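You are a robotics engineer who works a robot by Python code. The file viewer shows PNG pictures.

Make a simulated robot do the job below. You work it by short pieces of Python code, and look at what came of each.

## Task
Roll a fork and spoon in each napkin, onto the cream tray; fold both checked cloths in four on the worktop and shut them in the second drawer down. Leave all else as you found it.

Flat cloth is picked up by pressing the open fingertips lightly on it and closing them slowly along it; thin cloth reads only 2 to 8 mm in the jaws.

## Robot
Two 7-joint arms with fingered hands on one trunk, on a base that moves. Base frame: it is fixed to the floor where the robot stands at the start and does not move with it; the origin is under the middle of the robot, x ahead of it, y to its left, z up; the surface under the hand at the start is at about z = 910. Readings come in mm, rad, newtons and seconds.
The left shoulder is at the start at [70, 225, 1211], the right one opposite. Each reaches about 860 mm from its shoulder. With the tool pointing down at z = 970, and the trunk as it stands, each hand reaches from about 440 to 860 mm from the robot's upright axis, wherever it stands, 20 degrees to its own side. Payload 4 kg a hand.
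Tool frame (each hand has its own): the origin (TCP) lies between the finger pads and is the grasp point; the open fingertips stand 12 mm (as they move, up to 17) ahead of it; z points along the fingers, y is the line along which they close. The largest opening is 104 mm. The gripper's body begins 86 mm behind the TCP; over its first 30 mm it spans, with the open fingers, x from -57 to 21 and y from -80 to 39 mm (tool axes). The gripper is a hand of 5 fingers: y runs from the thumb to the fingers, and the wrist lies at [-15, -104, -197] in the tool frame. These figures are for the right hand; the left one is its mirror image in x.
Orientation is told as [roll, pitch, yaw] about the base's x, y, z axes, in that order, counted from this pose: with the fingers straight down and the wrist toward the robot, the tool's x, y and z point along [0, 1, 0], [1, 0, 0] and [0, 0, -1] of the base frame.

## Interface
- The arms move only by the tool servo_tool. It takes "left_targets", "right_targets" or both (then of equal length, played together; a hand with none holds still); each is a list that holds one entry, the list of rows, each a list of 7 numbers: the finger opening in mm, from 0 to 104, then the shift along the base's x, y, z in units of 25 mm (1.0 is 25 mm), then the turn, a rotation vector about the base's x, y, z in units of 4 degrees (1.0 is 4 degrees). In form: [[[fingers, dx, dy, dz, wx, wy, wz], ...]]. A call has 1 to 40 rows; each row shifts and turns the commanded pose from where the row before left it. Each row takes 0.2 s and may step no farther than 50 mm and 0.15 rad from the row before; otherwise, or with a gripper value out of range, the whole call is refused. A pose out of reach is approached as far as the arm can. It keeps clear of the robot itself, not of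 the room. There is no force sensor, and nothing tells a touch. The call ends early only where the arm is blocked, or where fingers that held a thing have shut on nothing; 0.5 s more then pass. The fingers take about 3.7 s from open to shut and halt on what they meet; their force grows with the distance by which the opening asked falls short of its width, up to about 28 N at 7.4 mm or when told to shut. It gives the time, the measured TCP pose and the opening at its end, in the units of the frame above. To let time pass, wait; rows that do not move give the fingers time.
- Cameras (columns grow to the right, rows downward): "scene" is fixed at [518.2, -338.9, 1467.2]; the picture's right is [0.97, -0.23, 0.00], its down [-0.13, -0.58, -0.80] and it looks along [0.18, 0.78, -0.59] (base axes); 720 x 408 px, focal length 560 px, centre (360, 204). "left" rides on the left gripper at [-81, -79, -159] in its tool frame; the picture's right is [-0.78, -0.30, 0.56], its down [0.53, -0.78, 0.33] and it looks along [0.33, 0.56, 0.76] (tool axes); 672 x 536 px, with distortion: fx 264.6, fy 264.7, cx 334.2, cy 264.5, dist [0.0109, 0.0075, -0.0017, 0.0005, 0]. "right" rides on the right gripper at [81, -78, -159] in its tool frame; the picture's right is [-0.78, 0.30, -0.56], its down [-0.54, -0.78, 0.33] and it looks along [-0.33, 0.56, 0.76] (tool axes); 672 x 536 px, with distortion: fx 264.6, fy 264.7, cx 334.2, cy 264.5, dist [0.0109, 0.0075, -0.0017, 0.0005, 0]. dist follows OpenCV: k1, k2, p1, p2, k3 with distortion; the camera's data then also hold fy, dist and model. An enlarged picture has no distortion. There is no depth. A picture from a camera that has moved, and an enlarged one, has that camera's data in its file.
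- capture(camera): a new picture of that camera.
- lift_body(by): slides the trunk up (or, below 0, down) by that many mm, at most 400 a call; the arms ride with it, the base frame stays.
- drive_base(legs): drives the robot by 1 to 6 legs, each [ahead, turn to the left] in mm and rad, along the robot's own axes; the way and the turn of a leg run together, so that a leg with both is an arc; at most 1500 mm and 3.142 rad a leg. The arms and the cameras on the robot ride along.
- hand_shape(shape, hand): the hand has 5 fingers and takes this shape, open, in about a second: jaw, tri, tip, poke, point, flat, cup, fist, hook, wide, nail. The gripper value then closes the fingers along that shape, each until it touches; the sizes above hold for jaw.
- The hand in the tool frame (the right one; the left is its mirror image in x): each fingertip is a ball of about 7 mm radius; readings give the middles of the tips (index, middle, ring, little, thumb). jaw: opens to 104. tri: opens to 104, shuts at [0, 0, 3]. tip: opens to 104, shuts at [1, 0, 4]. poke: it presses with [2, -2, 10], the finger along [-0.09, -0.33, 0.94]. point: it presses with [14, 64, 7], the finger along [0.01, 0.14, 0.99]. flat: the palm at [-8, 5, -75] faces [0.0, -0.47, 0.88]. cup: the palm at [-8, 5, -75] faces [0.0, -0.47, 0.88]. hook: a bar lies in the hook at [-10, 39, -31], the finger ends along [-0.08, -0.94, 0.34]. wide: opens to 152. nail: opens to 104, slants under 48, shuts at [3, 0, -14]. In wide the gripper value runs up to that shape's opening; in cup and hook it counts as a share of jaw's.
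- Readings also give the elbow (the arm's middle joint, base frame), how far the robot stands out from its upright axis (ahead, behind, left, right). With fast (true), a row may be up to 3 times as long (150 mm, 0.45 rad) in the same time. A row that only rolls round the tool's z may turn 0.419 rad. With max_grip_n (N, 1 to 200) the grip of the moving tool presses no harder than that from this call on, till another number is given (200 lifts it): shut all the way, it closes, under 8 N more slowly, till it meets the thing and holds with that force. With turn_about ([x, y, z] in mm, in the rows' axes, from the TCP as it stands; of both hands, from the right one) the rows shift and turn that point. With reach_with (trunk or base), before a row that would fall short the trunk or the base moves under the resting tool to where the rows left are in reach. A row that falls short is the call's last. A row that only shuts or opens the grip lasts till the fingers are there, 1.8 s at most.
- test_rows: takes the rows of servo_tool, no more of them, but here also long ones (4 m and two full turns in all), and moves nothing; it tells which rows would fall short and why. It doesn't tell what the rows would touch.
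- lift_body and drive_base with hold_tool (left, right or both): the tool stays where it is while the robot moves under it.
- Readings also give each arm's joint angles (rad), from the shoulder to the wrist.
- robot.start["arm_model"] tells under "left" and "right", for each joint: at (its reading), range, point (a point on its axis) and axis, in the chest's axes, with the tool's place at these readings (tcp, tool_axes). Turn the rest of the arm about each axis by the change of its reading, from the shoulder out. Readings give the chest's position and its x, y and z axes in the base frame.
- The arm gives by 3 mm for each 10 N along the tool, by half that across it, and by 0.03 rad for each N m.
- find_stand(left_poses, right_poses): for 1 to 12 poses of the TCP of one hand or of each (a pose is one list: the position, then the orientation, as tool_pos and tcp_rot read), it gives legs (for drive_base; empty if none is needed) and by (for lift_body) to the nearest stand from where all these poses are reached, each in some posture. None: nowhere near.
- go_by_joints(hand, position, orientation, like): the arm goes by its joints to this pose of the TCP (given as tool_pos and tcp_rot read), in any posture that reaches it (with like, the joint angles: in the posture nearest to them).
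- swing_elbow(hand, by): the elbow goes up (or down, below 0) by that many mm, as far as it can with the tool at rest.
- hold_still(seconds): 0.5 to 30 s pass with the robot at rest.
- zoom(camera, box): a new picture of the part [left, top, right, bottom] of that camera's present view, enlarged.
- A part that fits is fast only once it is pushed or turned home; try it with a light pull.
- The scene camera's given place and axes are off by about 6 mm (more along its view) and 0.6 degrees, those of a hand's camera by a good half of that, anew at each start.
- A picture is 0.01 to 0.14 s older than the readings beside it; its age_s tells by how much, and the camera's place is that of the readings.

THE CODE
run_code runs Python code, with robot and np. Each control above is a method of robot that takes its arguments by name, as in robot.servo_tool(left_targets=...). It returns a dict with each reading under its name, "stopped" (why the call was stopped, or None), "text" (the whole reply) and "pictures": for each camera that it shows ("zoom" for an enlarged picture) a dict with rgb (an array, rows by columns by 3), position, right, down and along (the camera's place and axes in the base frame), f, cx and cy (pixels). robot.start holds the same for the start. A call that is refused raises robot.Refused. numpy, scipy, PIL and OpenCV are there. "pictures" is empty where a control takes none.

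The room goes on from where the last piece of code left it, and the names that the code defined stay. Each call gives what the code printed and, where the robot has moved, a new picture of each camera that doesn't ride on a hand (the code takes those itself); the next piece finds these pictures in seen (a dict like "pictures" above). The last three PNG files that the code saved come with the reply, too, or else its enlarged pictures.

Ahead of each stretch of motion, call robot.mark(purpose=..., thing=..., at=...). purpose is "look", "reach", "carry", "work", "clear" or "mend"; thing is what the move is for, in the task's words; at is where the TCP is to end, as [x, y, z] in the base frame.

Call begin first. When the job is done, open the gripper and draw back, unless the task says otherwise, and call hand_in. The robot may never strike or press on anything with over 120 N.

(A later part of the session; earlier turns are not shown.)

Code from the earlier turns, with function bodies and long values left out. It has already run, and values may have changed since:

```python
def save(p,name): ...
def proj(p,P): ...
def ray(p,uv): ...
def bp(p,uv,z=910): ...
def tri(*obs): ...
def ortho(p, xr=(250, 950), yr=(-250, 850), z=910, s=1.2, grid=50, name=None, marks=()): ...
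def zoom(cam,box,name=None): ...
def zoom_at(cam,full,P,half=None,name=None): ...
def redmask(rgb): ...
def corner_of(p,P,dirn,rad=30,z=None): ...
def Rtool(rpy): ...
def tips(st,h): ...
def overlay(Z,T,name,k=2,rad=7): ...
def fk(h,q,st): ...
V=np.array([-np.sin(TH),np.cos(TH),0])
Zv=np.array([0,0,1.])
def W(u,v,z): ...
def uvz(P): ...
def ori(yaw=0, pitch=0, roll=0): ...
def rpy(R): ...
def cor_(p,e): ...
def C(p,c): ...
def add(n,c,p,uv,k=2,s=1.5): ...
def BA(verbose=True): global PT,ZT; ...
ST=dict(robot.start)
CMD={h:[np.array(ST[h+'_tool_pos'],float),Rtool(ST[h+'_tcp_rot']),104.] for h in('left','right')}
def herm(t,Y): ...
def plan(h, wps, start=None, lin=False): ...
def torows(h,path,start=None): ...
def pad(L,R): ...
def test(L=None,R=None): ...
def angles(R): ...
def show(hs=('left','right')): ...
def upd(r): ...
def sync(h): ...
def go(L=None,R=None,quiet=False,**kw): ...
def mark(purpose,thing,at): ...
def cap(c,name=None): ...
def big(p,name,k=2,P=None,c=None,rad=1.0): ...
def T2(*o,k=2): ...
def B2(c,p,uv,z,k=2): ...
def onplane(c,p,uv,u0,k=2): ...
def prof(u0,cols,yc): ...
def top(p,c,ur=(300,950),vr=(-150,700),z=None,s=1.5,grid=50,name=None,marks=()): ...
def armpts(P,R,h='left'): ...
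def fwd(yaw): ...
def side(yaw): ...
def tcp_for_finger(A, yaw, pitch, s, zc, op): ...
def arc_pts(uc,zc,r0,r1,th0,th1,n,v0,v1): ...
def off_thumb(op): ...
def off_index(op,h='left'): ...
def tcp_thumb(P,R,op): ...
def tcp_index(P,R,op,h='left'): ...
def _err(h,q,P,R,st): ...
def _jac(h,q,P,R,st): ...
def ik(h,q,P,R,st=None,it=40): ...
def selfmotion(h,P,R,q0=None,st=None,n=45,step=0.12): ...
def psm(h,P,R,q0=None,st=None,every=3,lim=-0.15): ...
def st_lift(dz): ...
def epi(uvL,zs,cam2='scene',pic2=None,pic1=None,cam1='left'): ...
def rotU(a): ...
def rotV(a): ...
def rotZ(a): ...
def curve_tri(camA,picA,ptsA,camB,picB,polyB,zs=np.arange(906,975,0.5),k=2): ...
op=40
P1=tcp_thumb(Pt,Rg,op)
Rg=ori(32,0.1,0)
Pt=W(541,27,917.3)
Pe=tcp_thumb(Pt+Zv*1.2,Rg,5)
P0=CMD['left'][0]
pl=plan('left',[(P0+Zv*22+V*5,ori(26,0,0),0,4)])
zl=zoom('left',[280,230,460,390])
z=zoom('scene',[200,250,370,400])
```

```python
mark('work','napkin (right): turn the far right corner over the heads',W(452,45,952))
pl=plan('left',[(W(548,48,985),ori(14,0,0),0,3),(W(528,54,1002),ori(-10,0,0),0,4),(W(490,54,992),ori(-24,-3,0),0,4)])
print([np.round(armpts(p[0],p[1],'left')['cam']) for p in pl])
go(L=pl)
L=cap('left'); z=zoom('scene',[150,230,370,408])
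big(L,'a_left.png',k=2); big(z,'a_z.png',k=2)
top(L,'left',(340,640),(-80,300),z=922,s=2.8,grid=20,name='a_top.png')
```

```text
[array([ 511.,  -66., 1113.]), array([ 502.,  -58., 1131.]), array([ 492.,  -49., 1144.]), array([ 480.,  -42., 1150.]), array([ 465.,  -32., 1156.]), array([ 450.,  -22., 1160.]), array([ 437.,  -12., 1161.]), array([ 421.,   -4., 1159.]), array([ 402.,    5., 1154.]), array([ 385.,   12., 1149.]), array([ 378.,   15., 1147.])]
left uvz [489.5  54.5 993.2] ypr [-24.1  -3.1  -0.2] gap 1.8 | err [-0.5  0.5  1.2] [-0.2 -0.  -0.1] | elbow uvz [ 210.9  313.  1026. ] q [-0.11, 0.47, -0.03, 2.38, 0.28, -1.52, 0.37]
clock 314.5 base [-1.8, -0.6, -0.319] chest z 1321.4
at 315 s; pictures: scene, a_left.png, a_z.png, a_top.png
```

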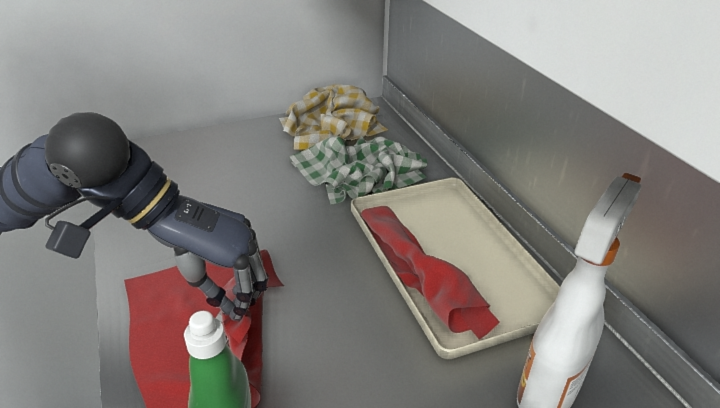

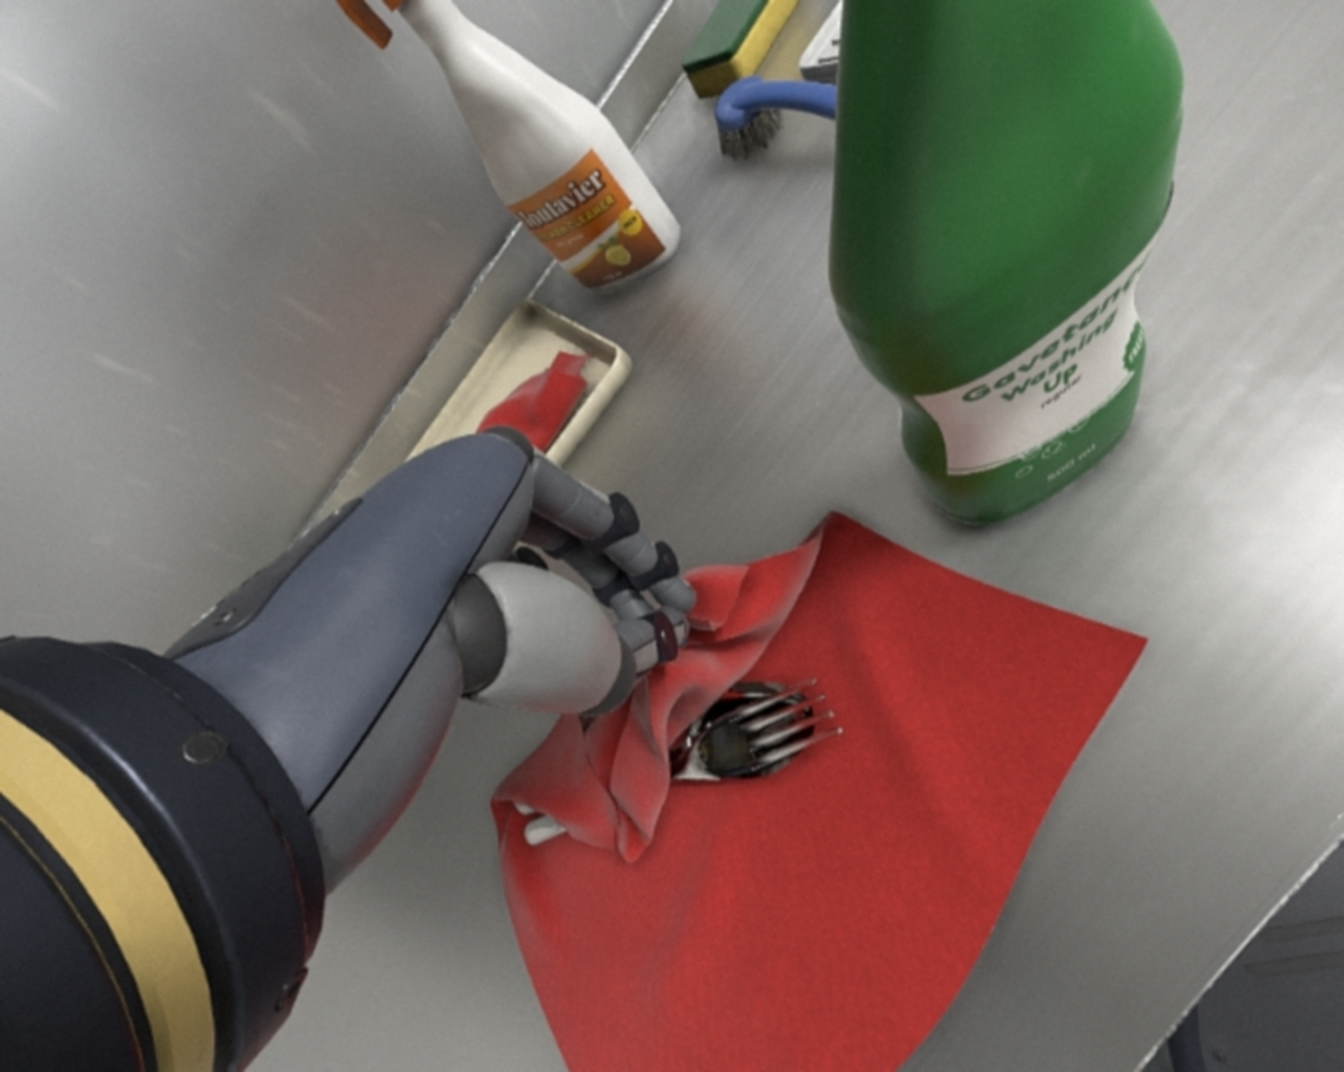

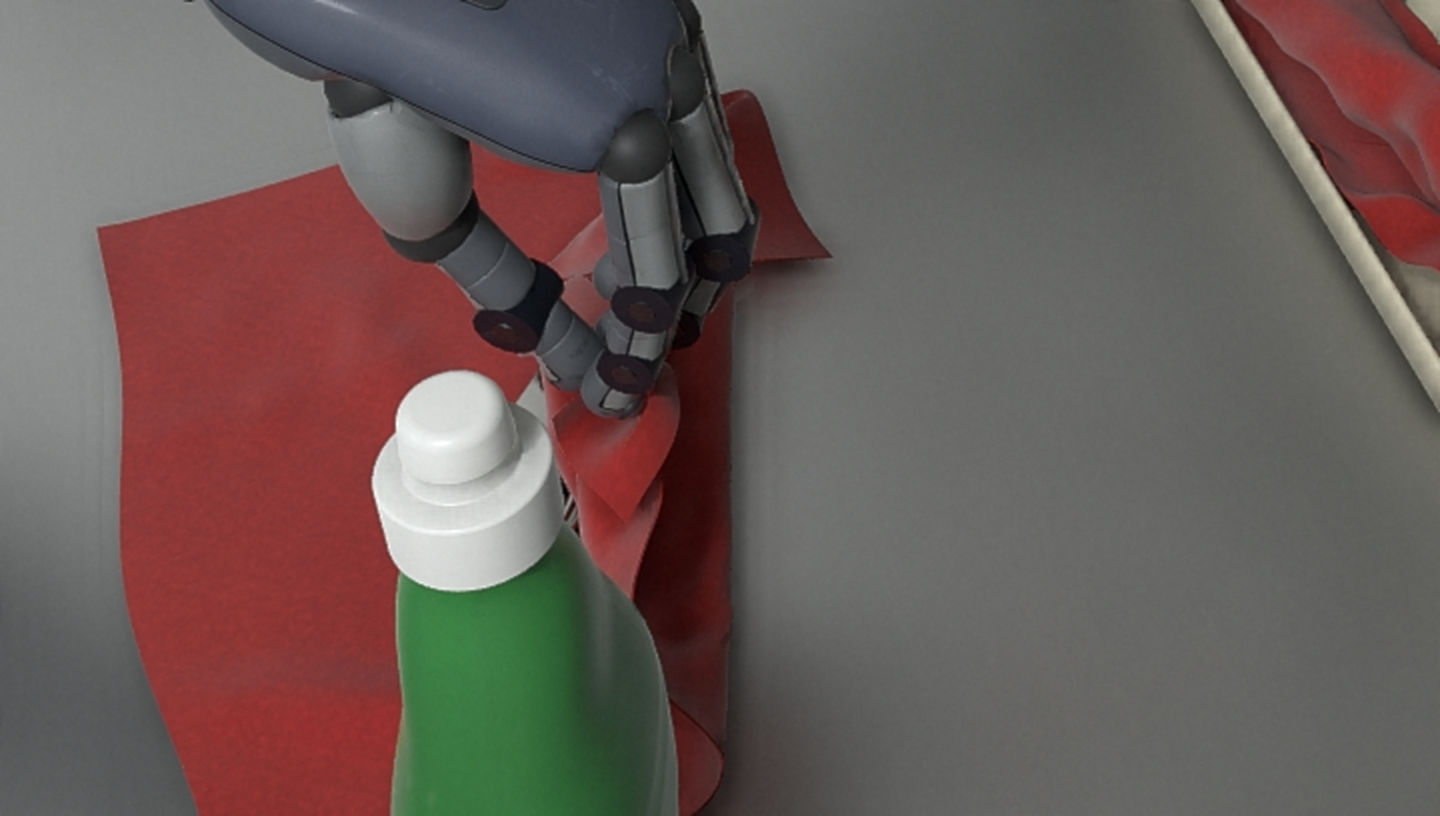

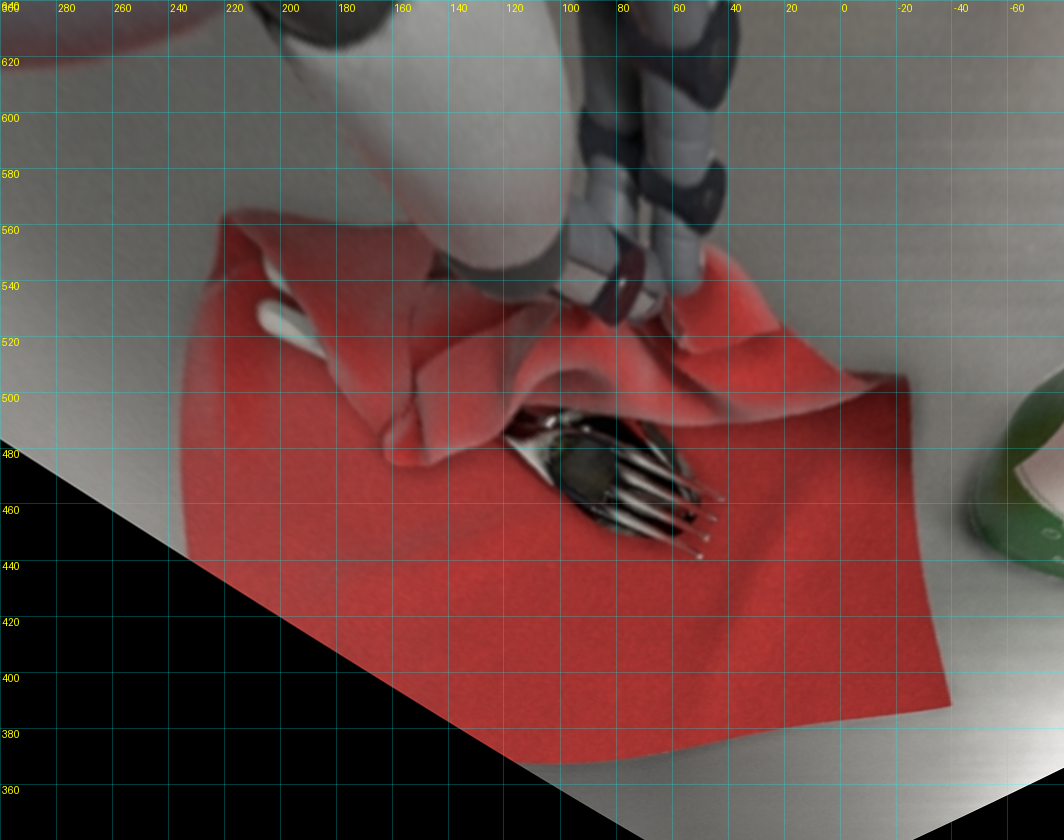

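```python
pl=plan('left',[(W(455,50,980),ori(-26,3,0),0,3),(W(424,47,955),ori(-26,10,0),0,4)])
print(test(L=pl)['text'][:80])
go(L=pl,quiet=True)
mark('clear','napkin (right)',W(470,95,990))
pl=plan('left',[(W(420,48,955),None,24,4)],lin=True)
pl+=plan('left',[(W(420,50,980),ori(-26,10,0),36,3),(W(482,98,992),ori(-27,2,0),64,6)],start=pl[-1])
go(L=pl)
L=cap('left'); z=zoom('scene',[150,230,370,408])
big(L,'a_left.png',k=2); big(z,'a_z.png',k=2)
top(L,'left',(340,640),(-80,300),z=925,s=2.8,grid=20,name='a_top.png')
```

```text
every row is in reach
every row is in reach
left fingertips at the last pose, as now bent (base frame)
left uvz [481.8  98.6 992.8] ypr [-27.1   1.8   0.1] gap 63.0 | err [-0.2  0.6  0.8] [ 0.  -0.2 -0.1] | elbow uvz [ 204.4  341.1 1040. ] q [-0.18, 0.54, 0.13, 2.39, 0.48, -1.55, 0.27]
clock 319.2 base [-1.8, -0.6, -0.319] chest z 1321.4
at 319 s; pictures: scene, a_left.png, a_z.png, a_top.png
```

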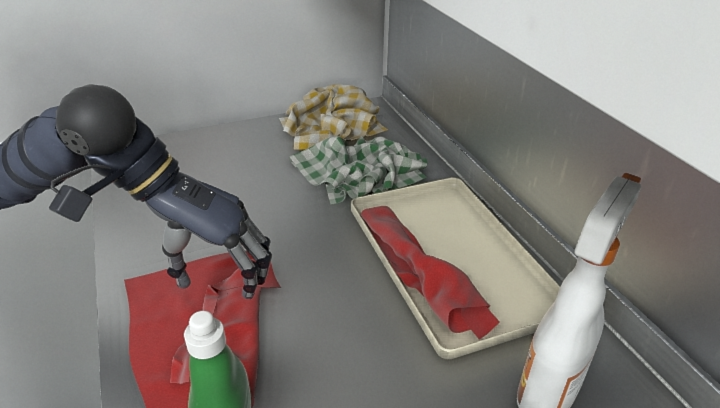

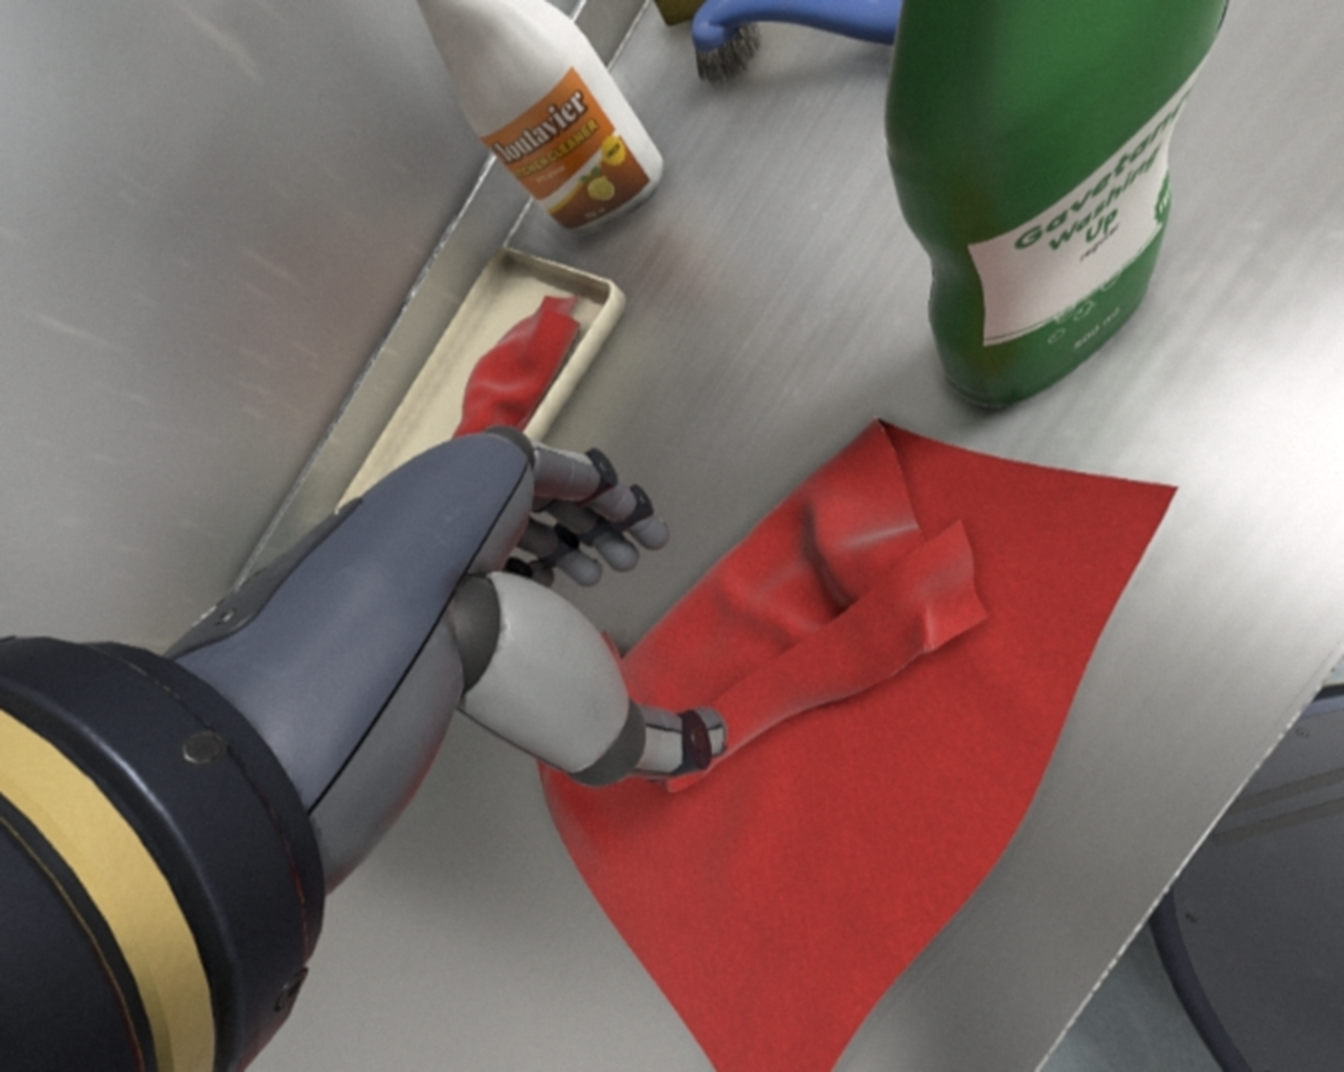

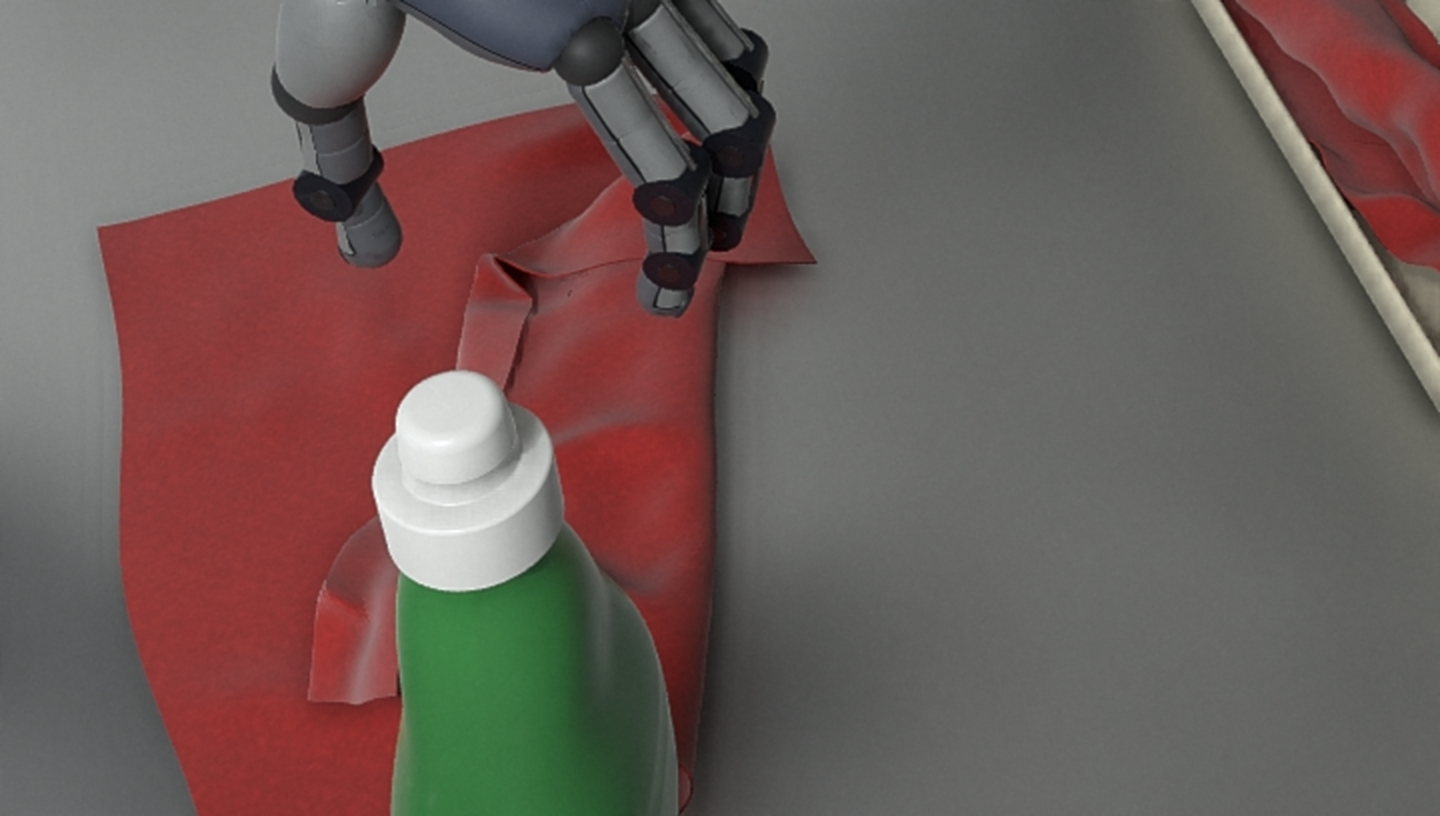

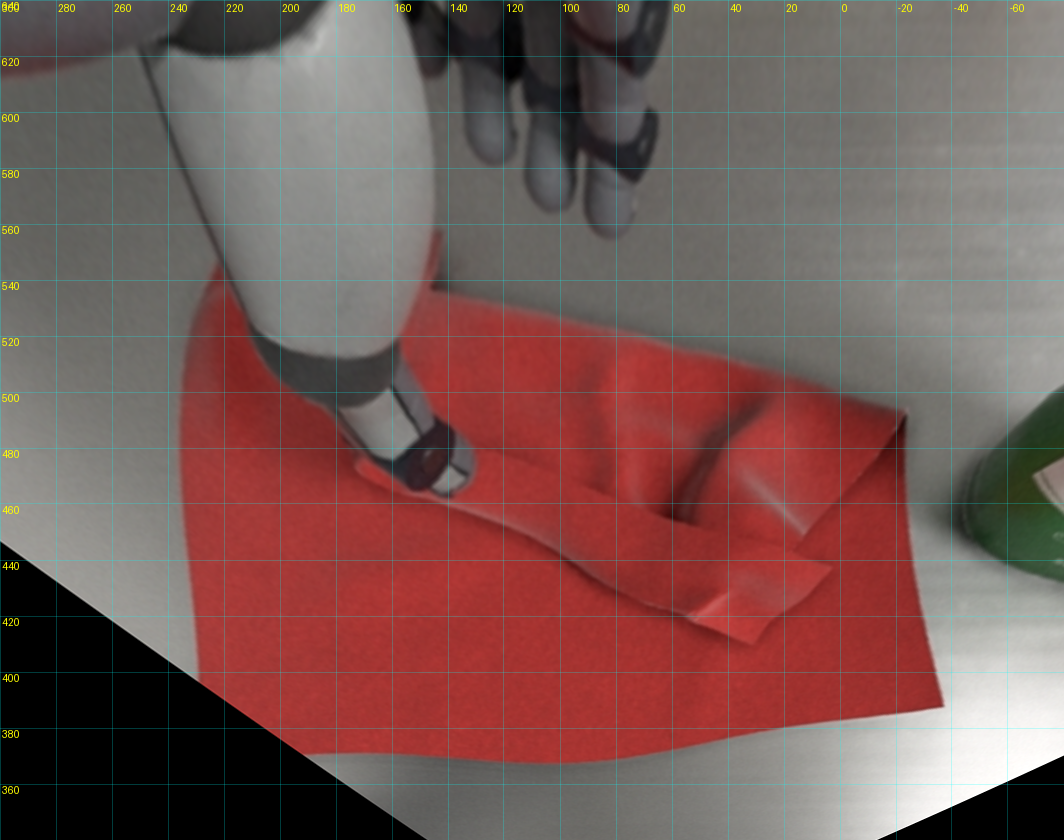

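```python
Rg=ori(-28,0,0); Pg=W(488,117,924.2)
mark('mend','fork and spoon (right napkin): swing square',Pg)
pl=plan('left',[(Pg+Zv*32,Rg,40,5),(Pg,Rg,38,4)])
pl+=[(Pg,Rg,0),(Pg,Rg,0)]
go(L=pl,max_grip_n=9)
print(np.round([uvz(t) for t in tips(ST,'left')],1))
L=cap('left'); z=zoom('scene',[150,230,370,408])
big(L,'a_left.png',k=2); big(z,'a_z.png',k=2)
```

```text
left uvz [488.3 117.  924.8] ypr [-28.   -0.2  -0.1] gap 0.0 | err [0.3 0.  0.6] [-0.2 -0.1  0. ] | elbow uvz [ 155.1  350.3 1042. ] q [-0.35, 0.49, 0.16, 2.24, 0.45, -1.24, 0.15]
clock 323.3 base [-1.8, -0.6, -0.319] chest z 1321.4
[[489.5 109.2 920.2]
 [495.4 125.4 920.7]
 [502.  141.7 923.3]
 [510.  153.8 938.2]
 [479.8 120.6 921.8]]
at 324 s; pictures: scene, a_left.png, a_z.png
```

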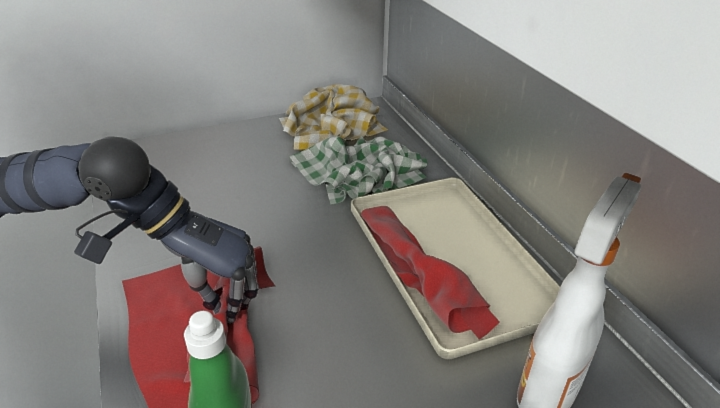

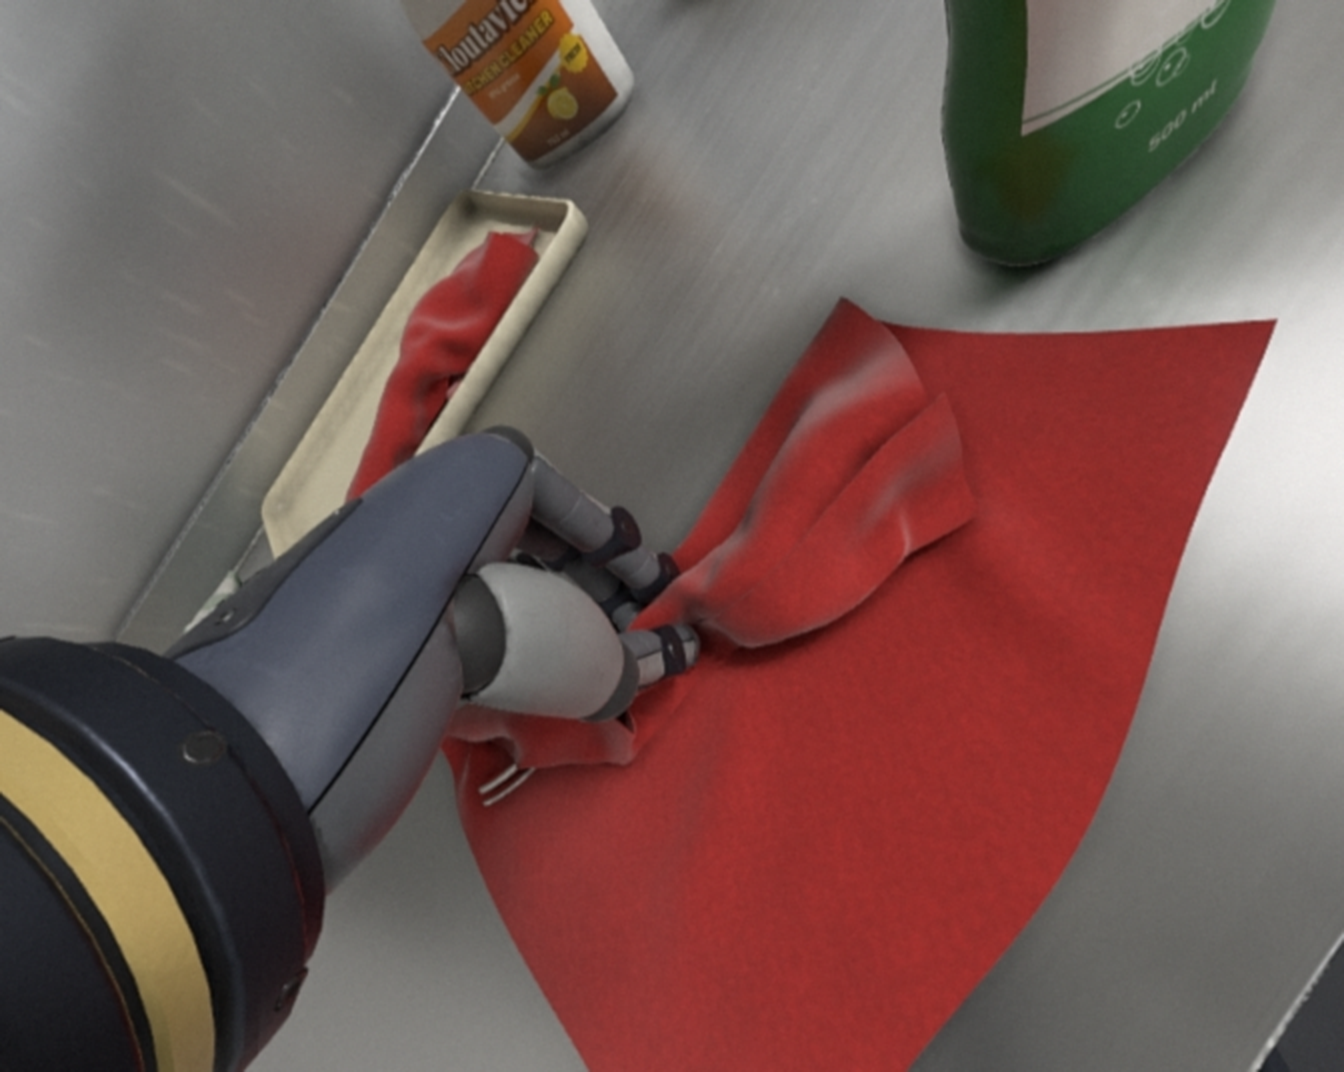

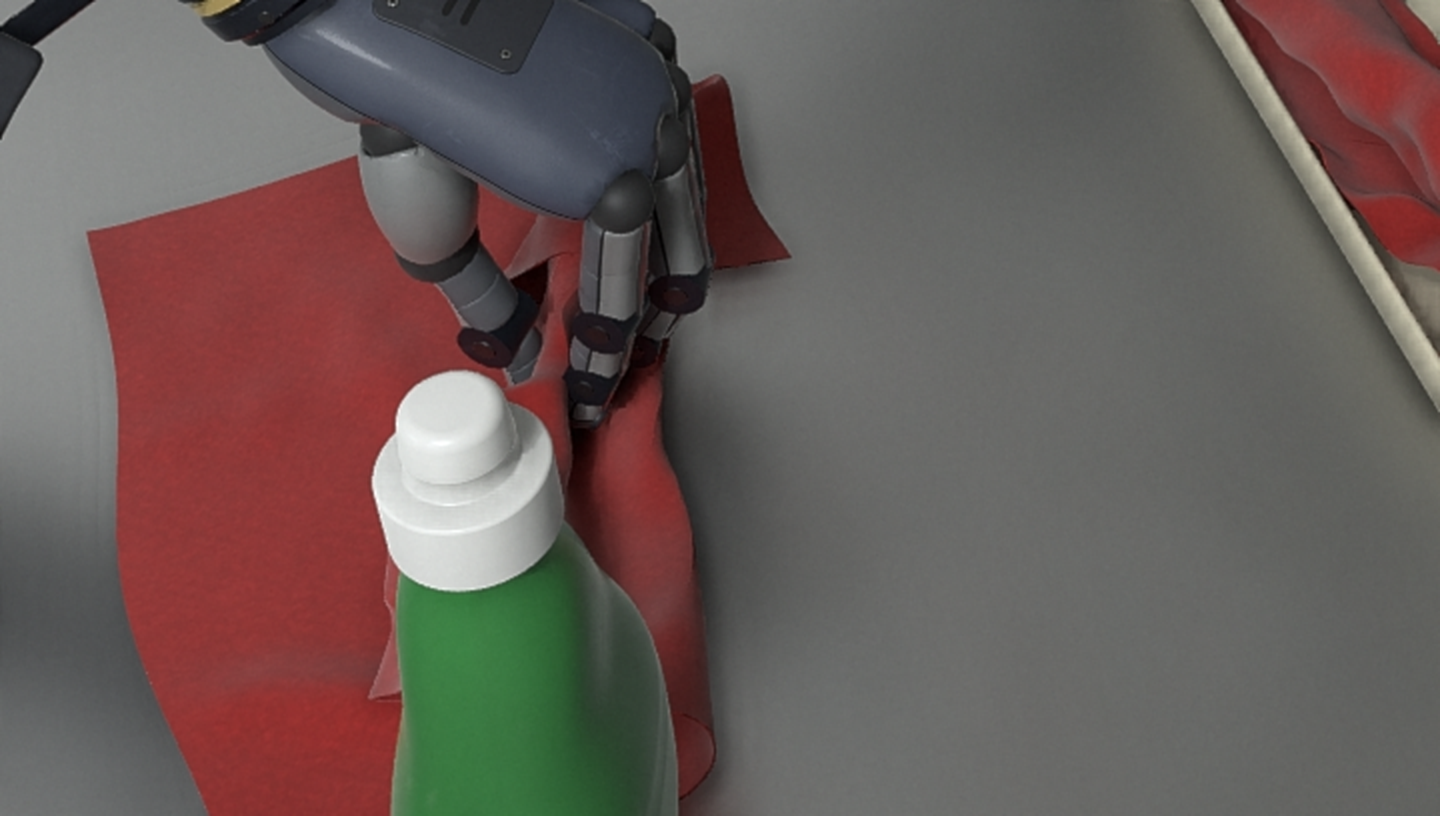

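```python
pl=plan('left',[(W(490,116,936),None,0,3),(W(510,108,938),ori(-15,0,0),0,4),(W(529,103,936),ori(-1,0,0),0,4)])
go(L=pl)
print(np.round([uvz(t) for t in tips(ST,'left')],1))
L=cap('left'); z=zoom('scene',[150,230,370,408])
big(L,'a_left.png',k=2); big(z,'a_z.png',k=2)
top(L,'left',(340,640),(-80,300),z=925,s=2.8,grid=20,name='a_top.png')
```

```text
left uvz [529.1 102.9 936. ] ypr [-0.8 -0.2 -0. ] gap 0.0 | err [ 0.1 -0.1  0. ] [ 0.  -0.2  0.2] | elbow uvz [ 183.2  269.2 1006. ] q [-0.12, 0.3, 0.06, 2.19, 0.01, -1.49, 0.5]
clock 326.1 base [-1.8, -0.6, -0.319] chest z 1321.4
[[533.7  96.5 931.4]
 [531.5 113.6 931.9]
 [530.  131.1 934.6]
 [531.5 145.5 949.5]
 [521.1 103.3 933.5]]
at 326 s; pictures: scene, a_left.png, a_z.png, a_top.png
```

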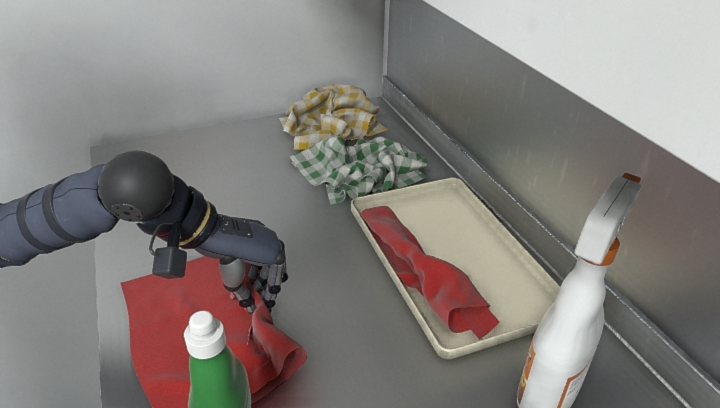

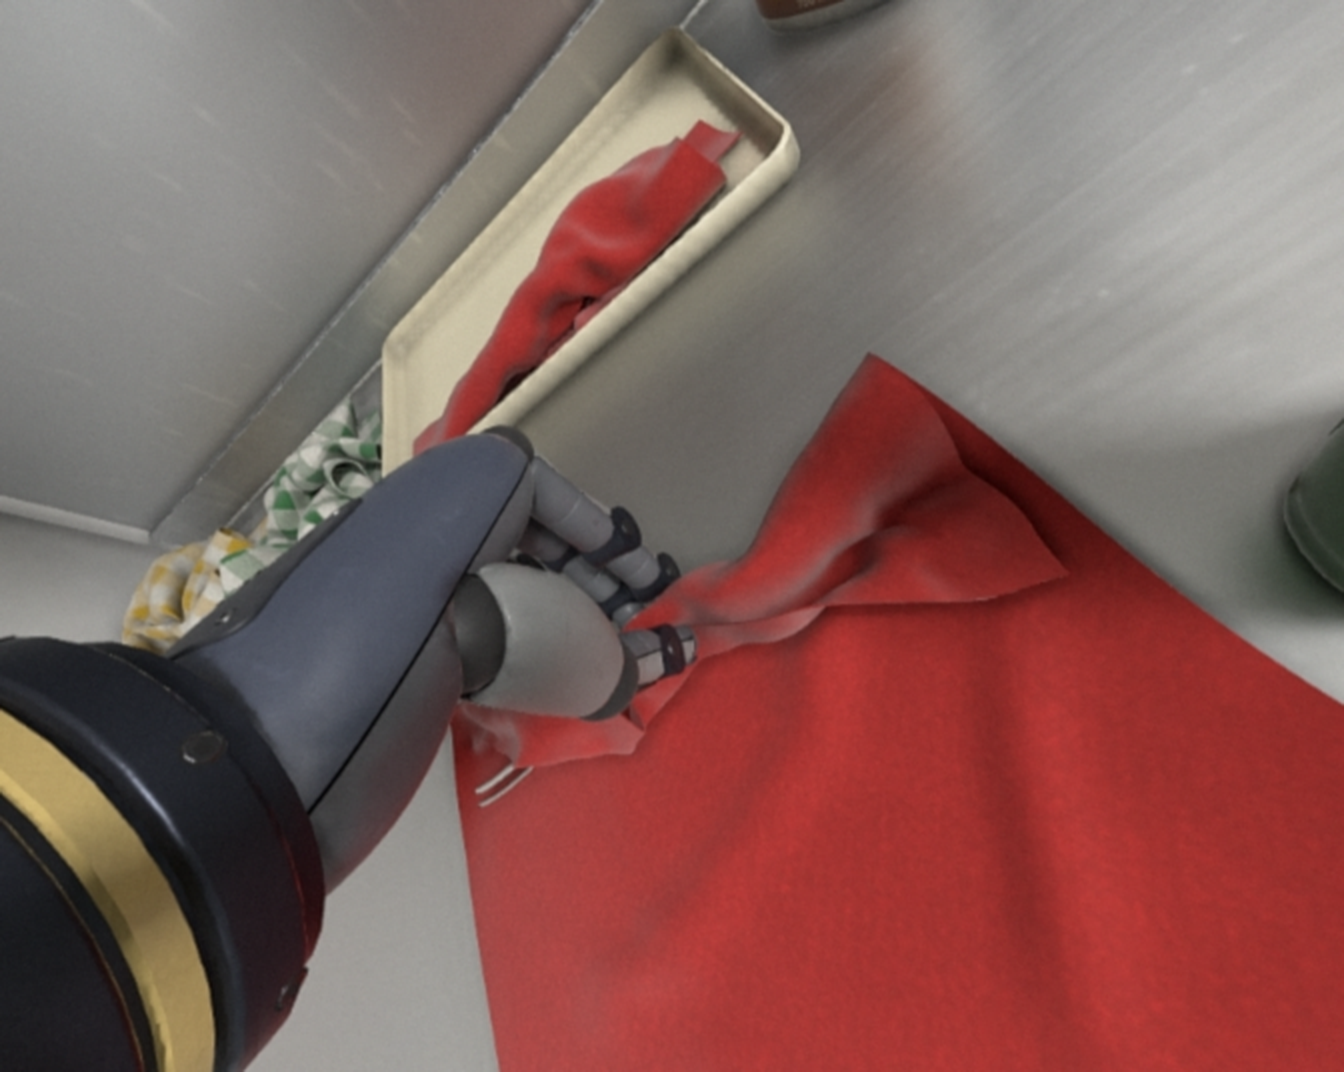

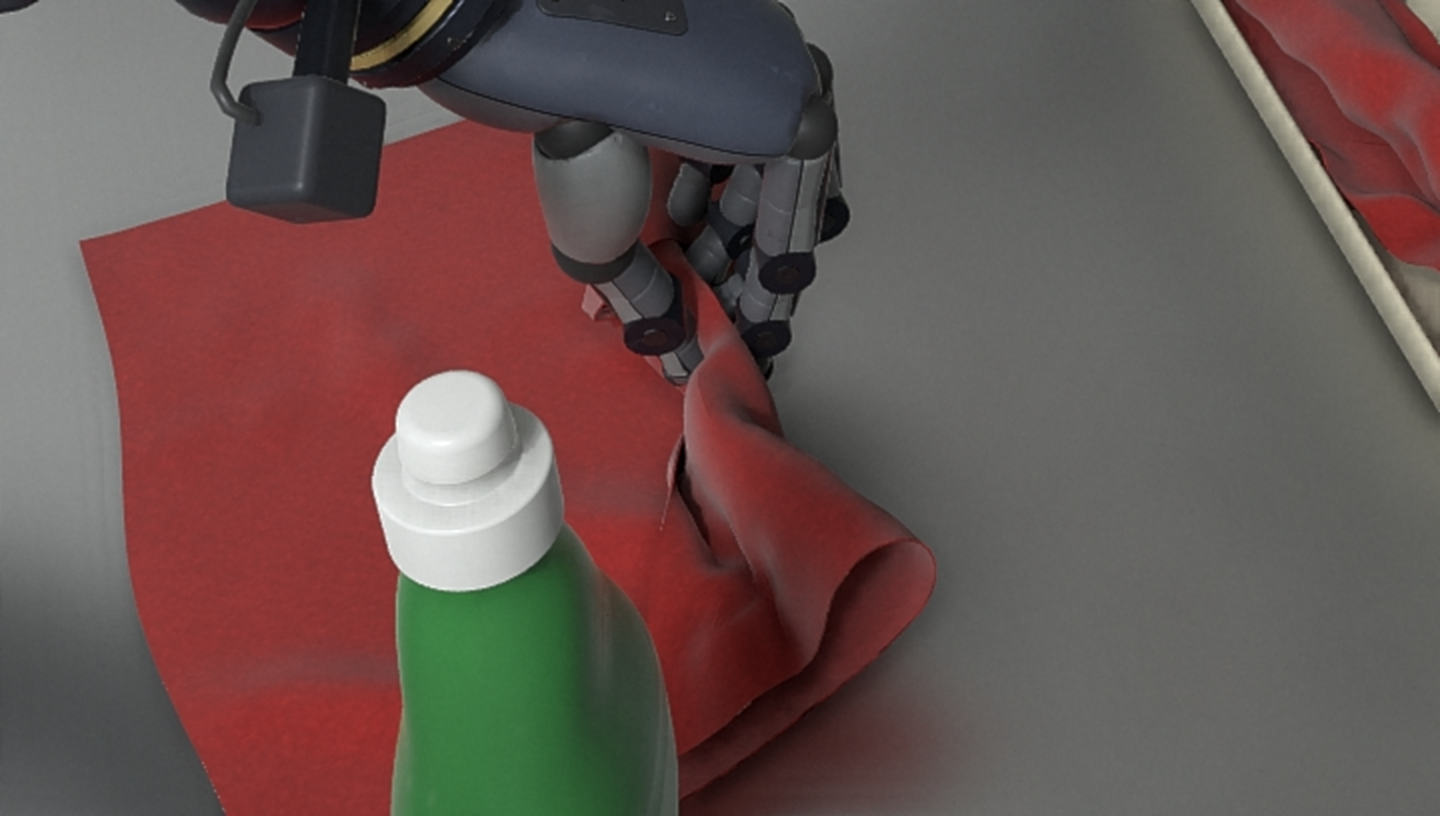

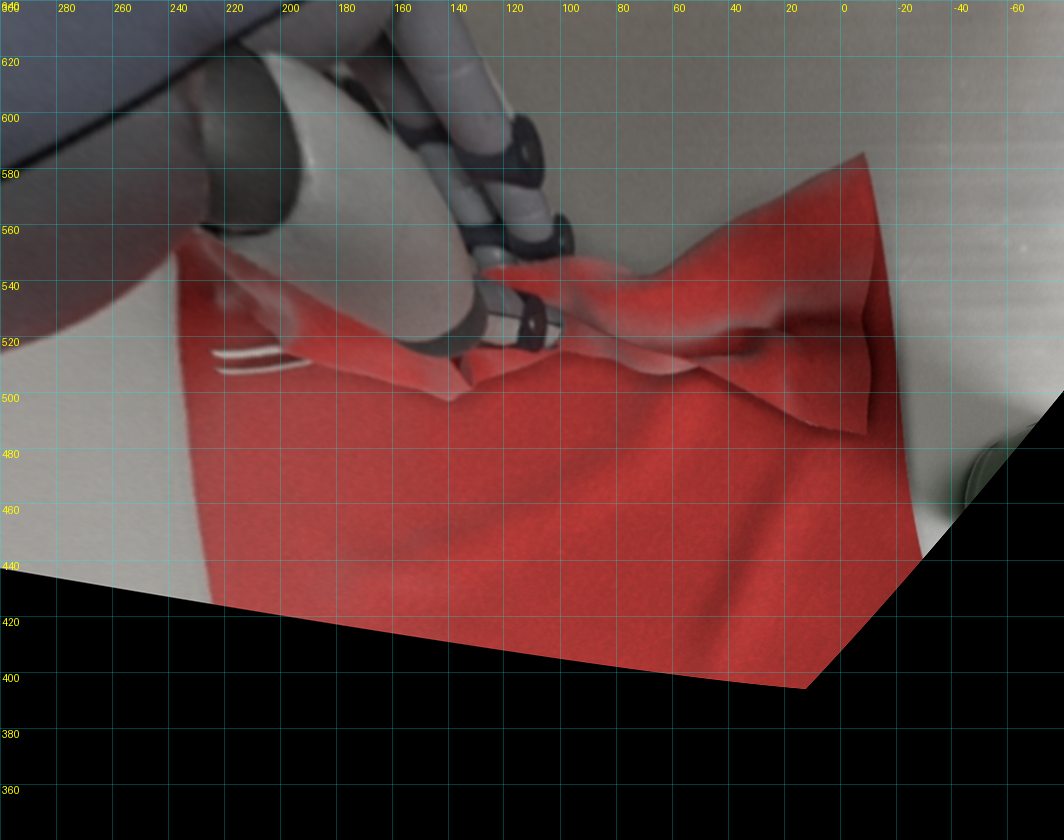

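```python
Rg=ori(-6,-14,0)
pl=plan('left',[(W(527,101,926),Rg,0,4)])
go(L=pl,quiet=True)
mark('clear','napkin (right)',W(535,150,985))
pl=plan('left',[(W(524,101,931),Rg,36,7)],lin=True)
pl+=plan('left',[(W(524,103,962),ori(-6,-10,0),42,3),(W(535,160,990),ori(0,0,0),42,5)],start=pl[-1])
go(L=pl)
L=cap('left'); z=zoom('scene',[150,210,370,408])
big(L,'a_left.png',k=2); big(z,'a_z.png',k=2)
top(L,'left',(340,640),(-80,300),z=922,s=2.8,grid=20,name='a_top.png')
```

```text
left uvz [534.9 159.7 990.7] ypr [ 0.   0.  -0.1] gap 41.6 | err [-0.1 -0.3  0.7] [-0.1 -0.   0. ] | elbow uvz [ 202.8  305.  1021.1] q [-0.12, 0.42, 0.25, 2.29, 0.22, -1.62, 0.45]
clock 334.5 base [-1.8, -0.6, -0.319] chest z 1321.4
at 334 s; pictures: scene, a_left.png, a_z.png, a_top.png
```

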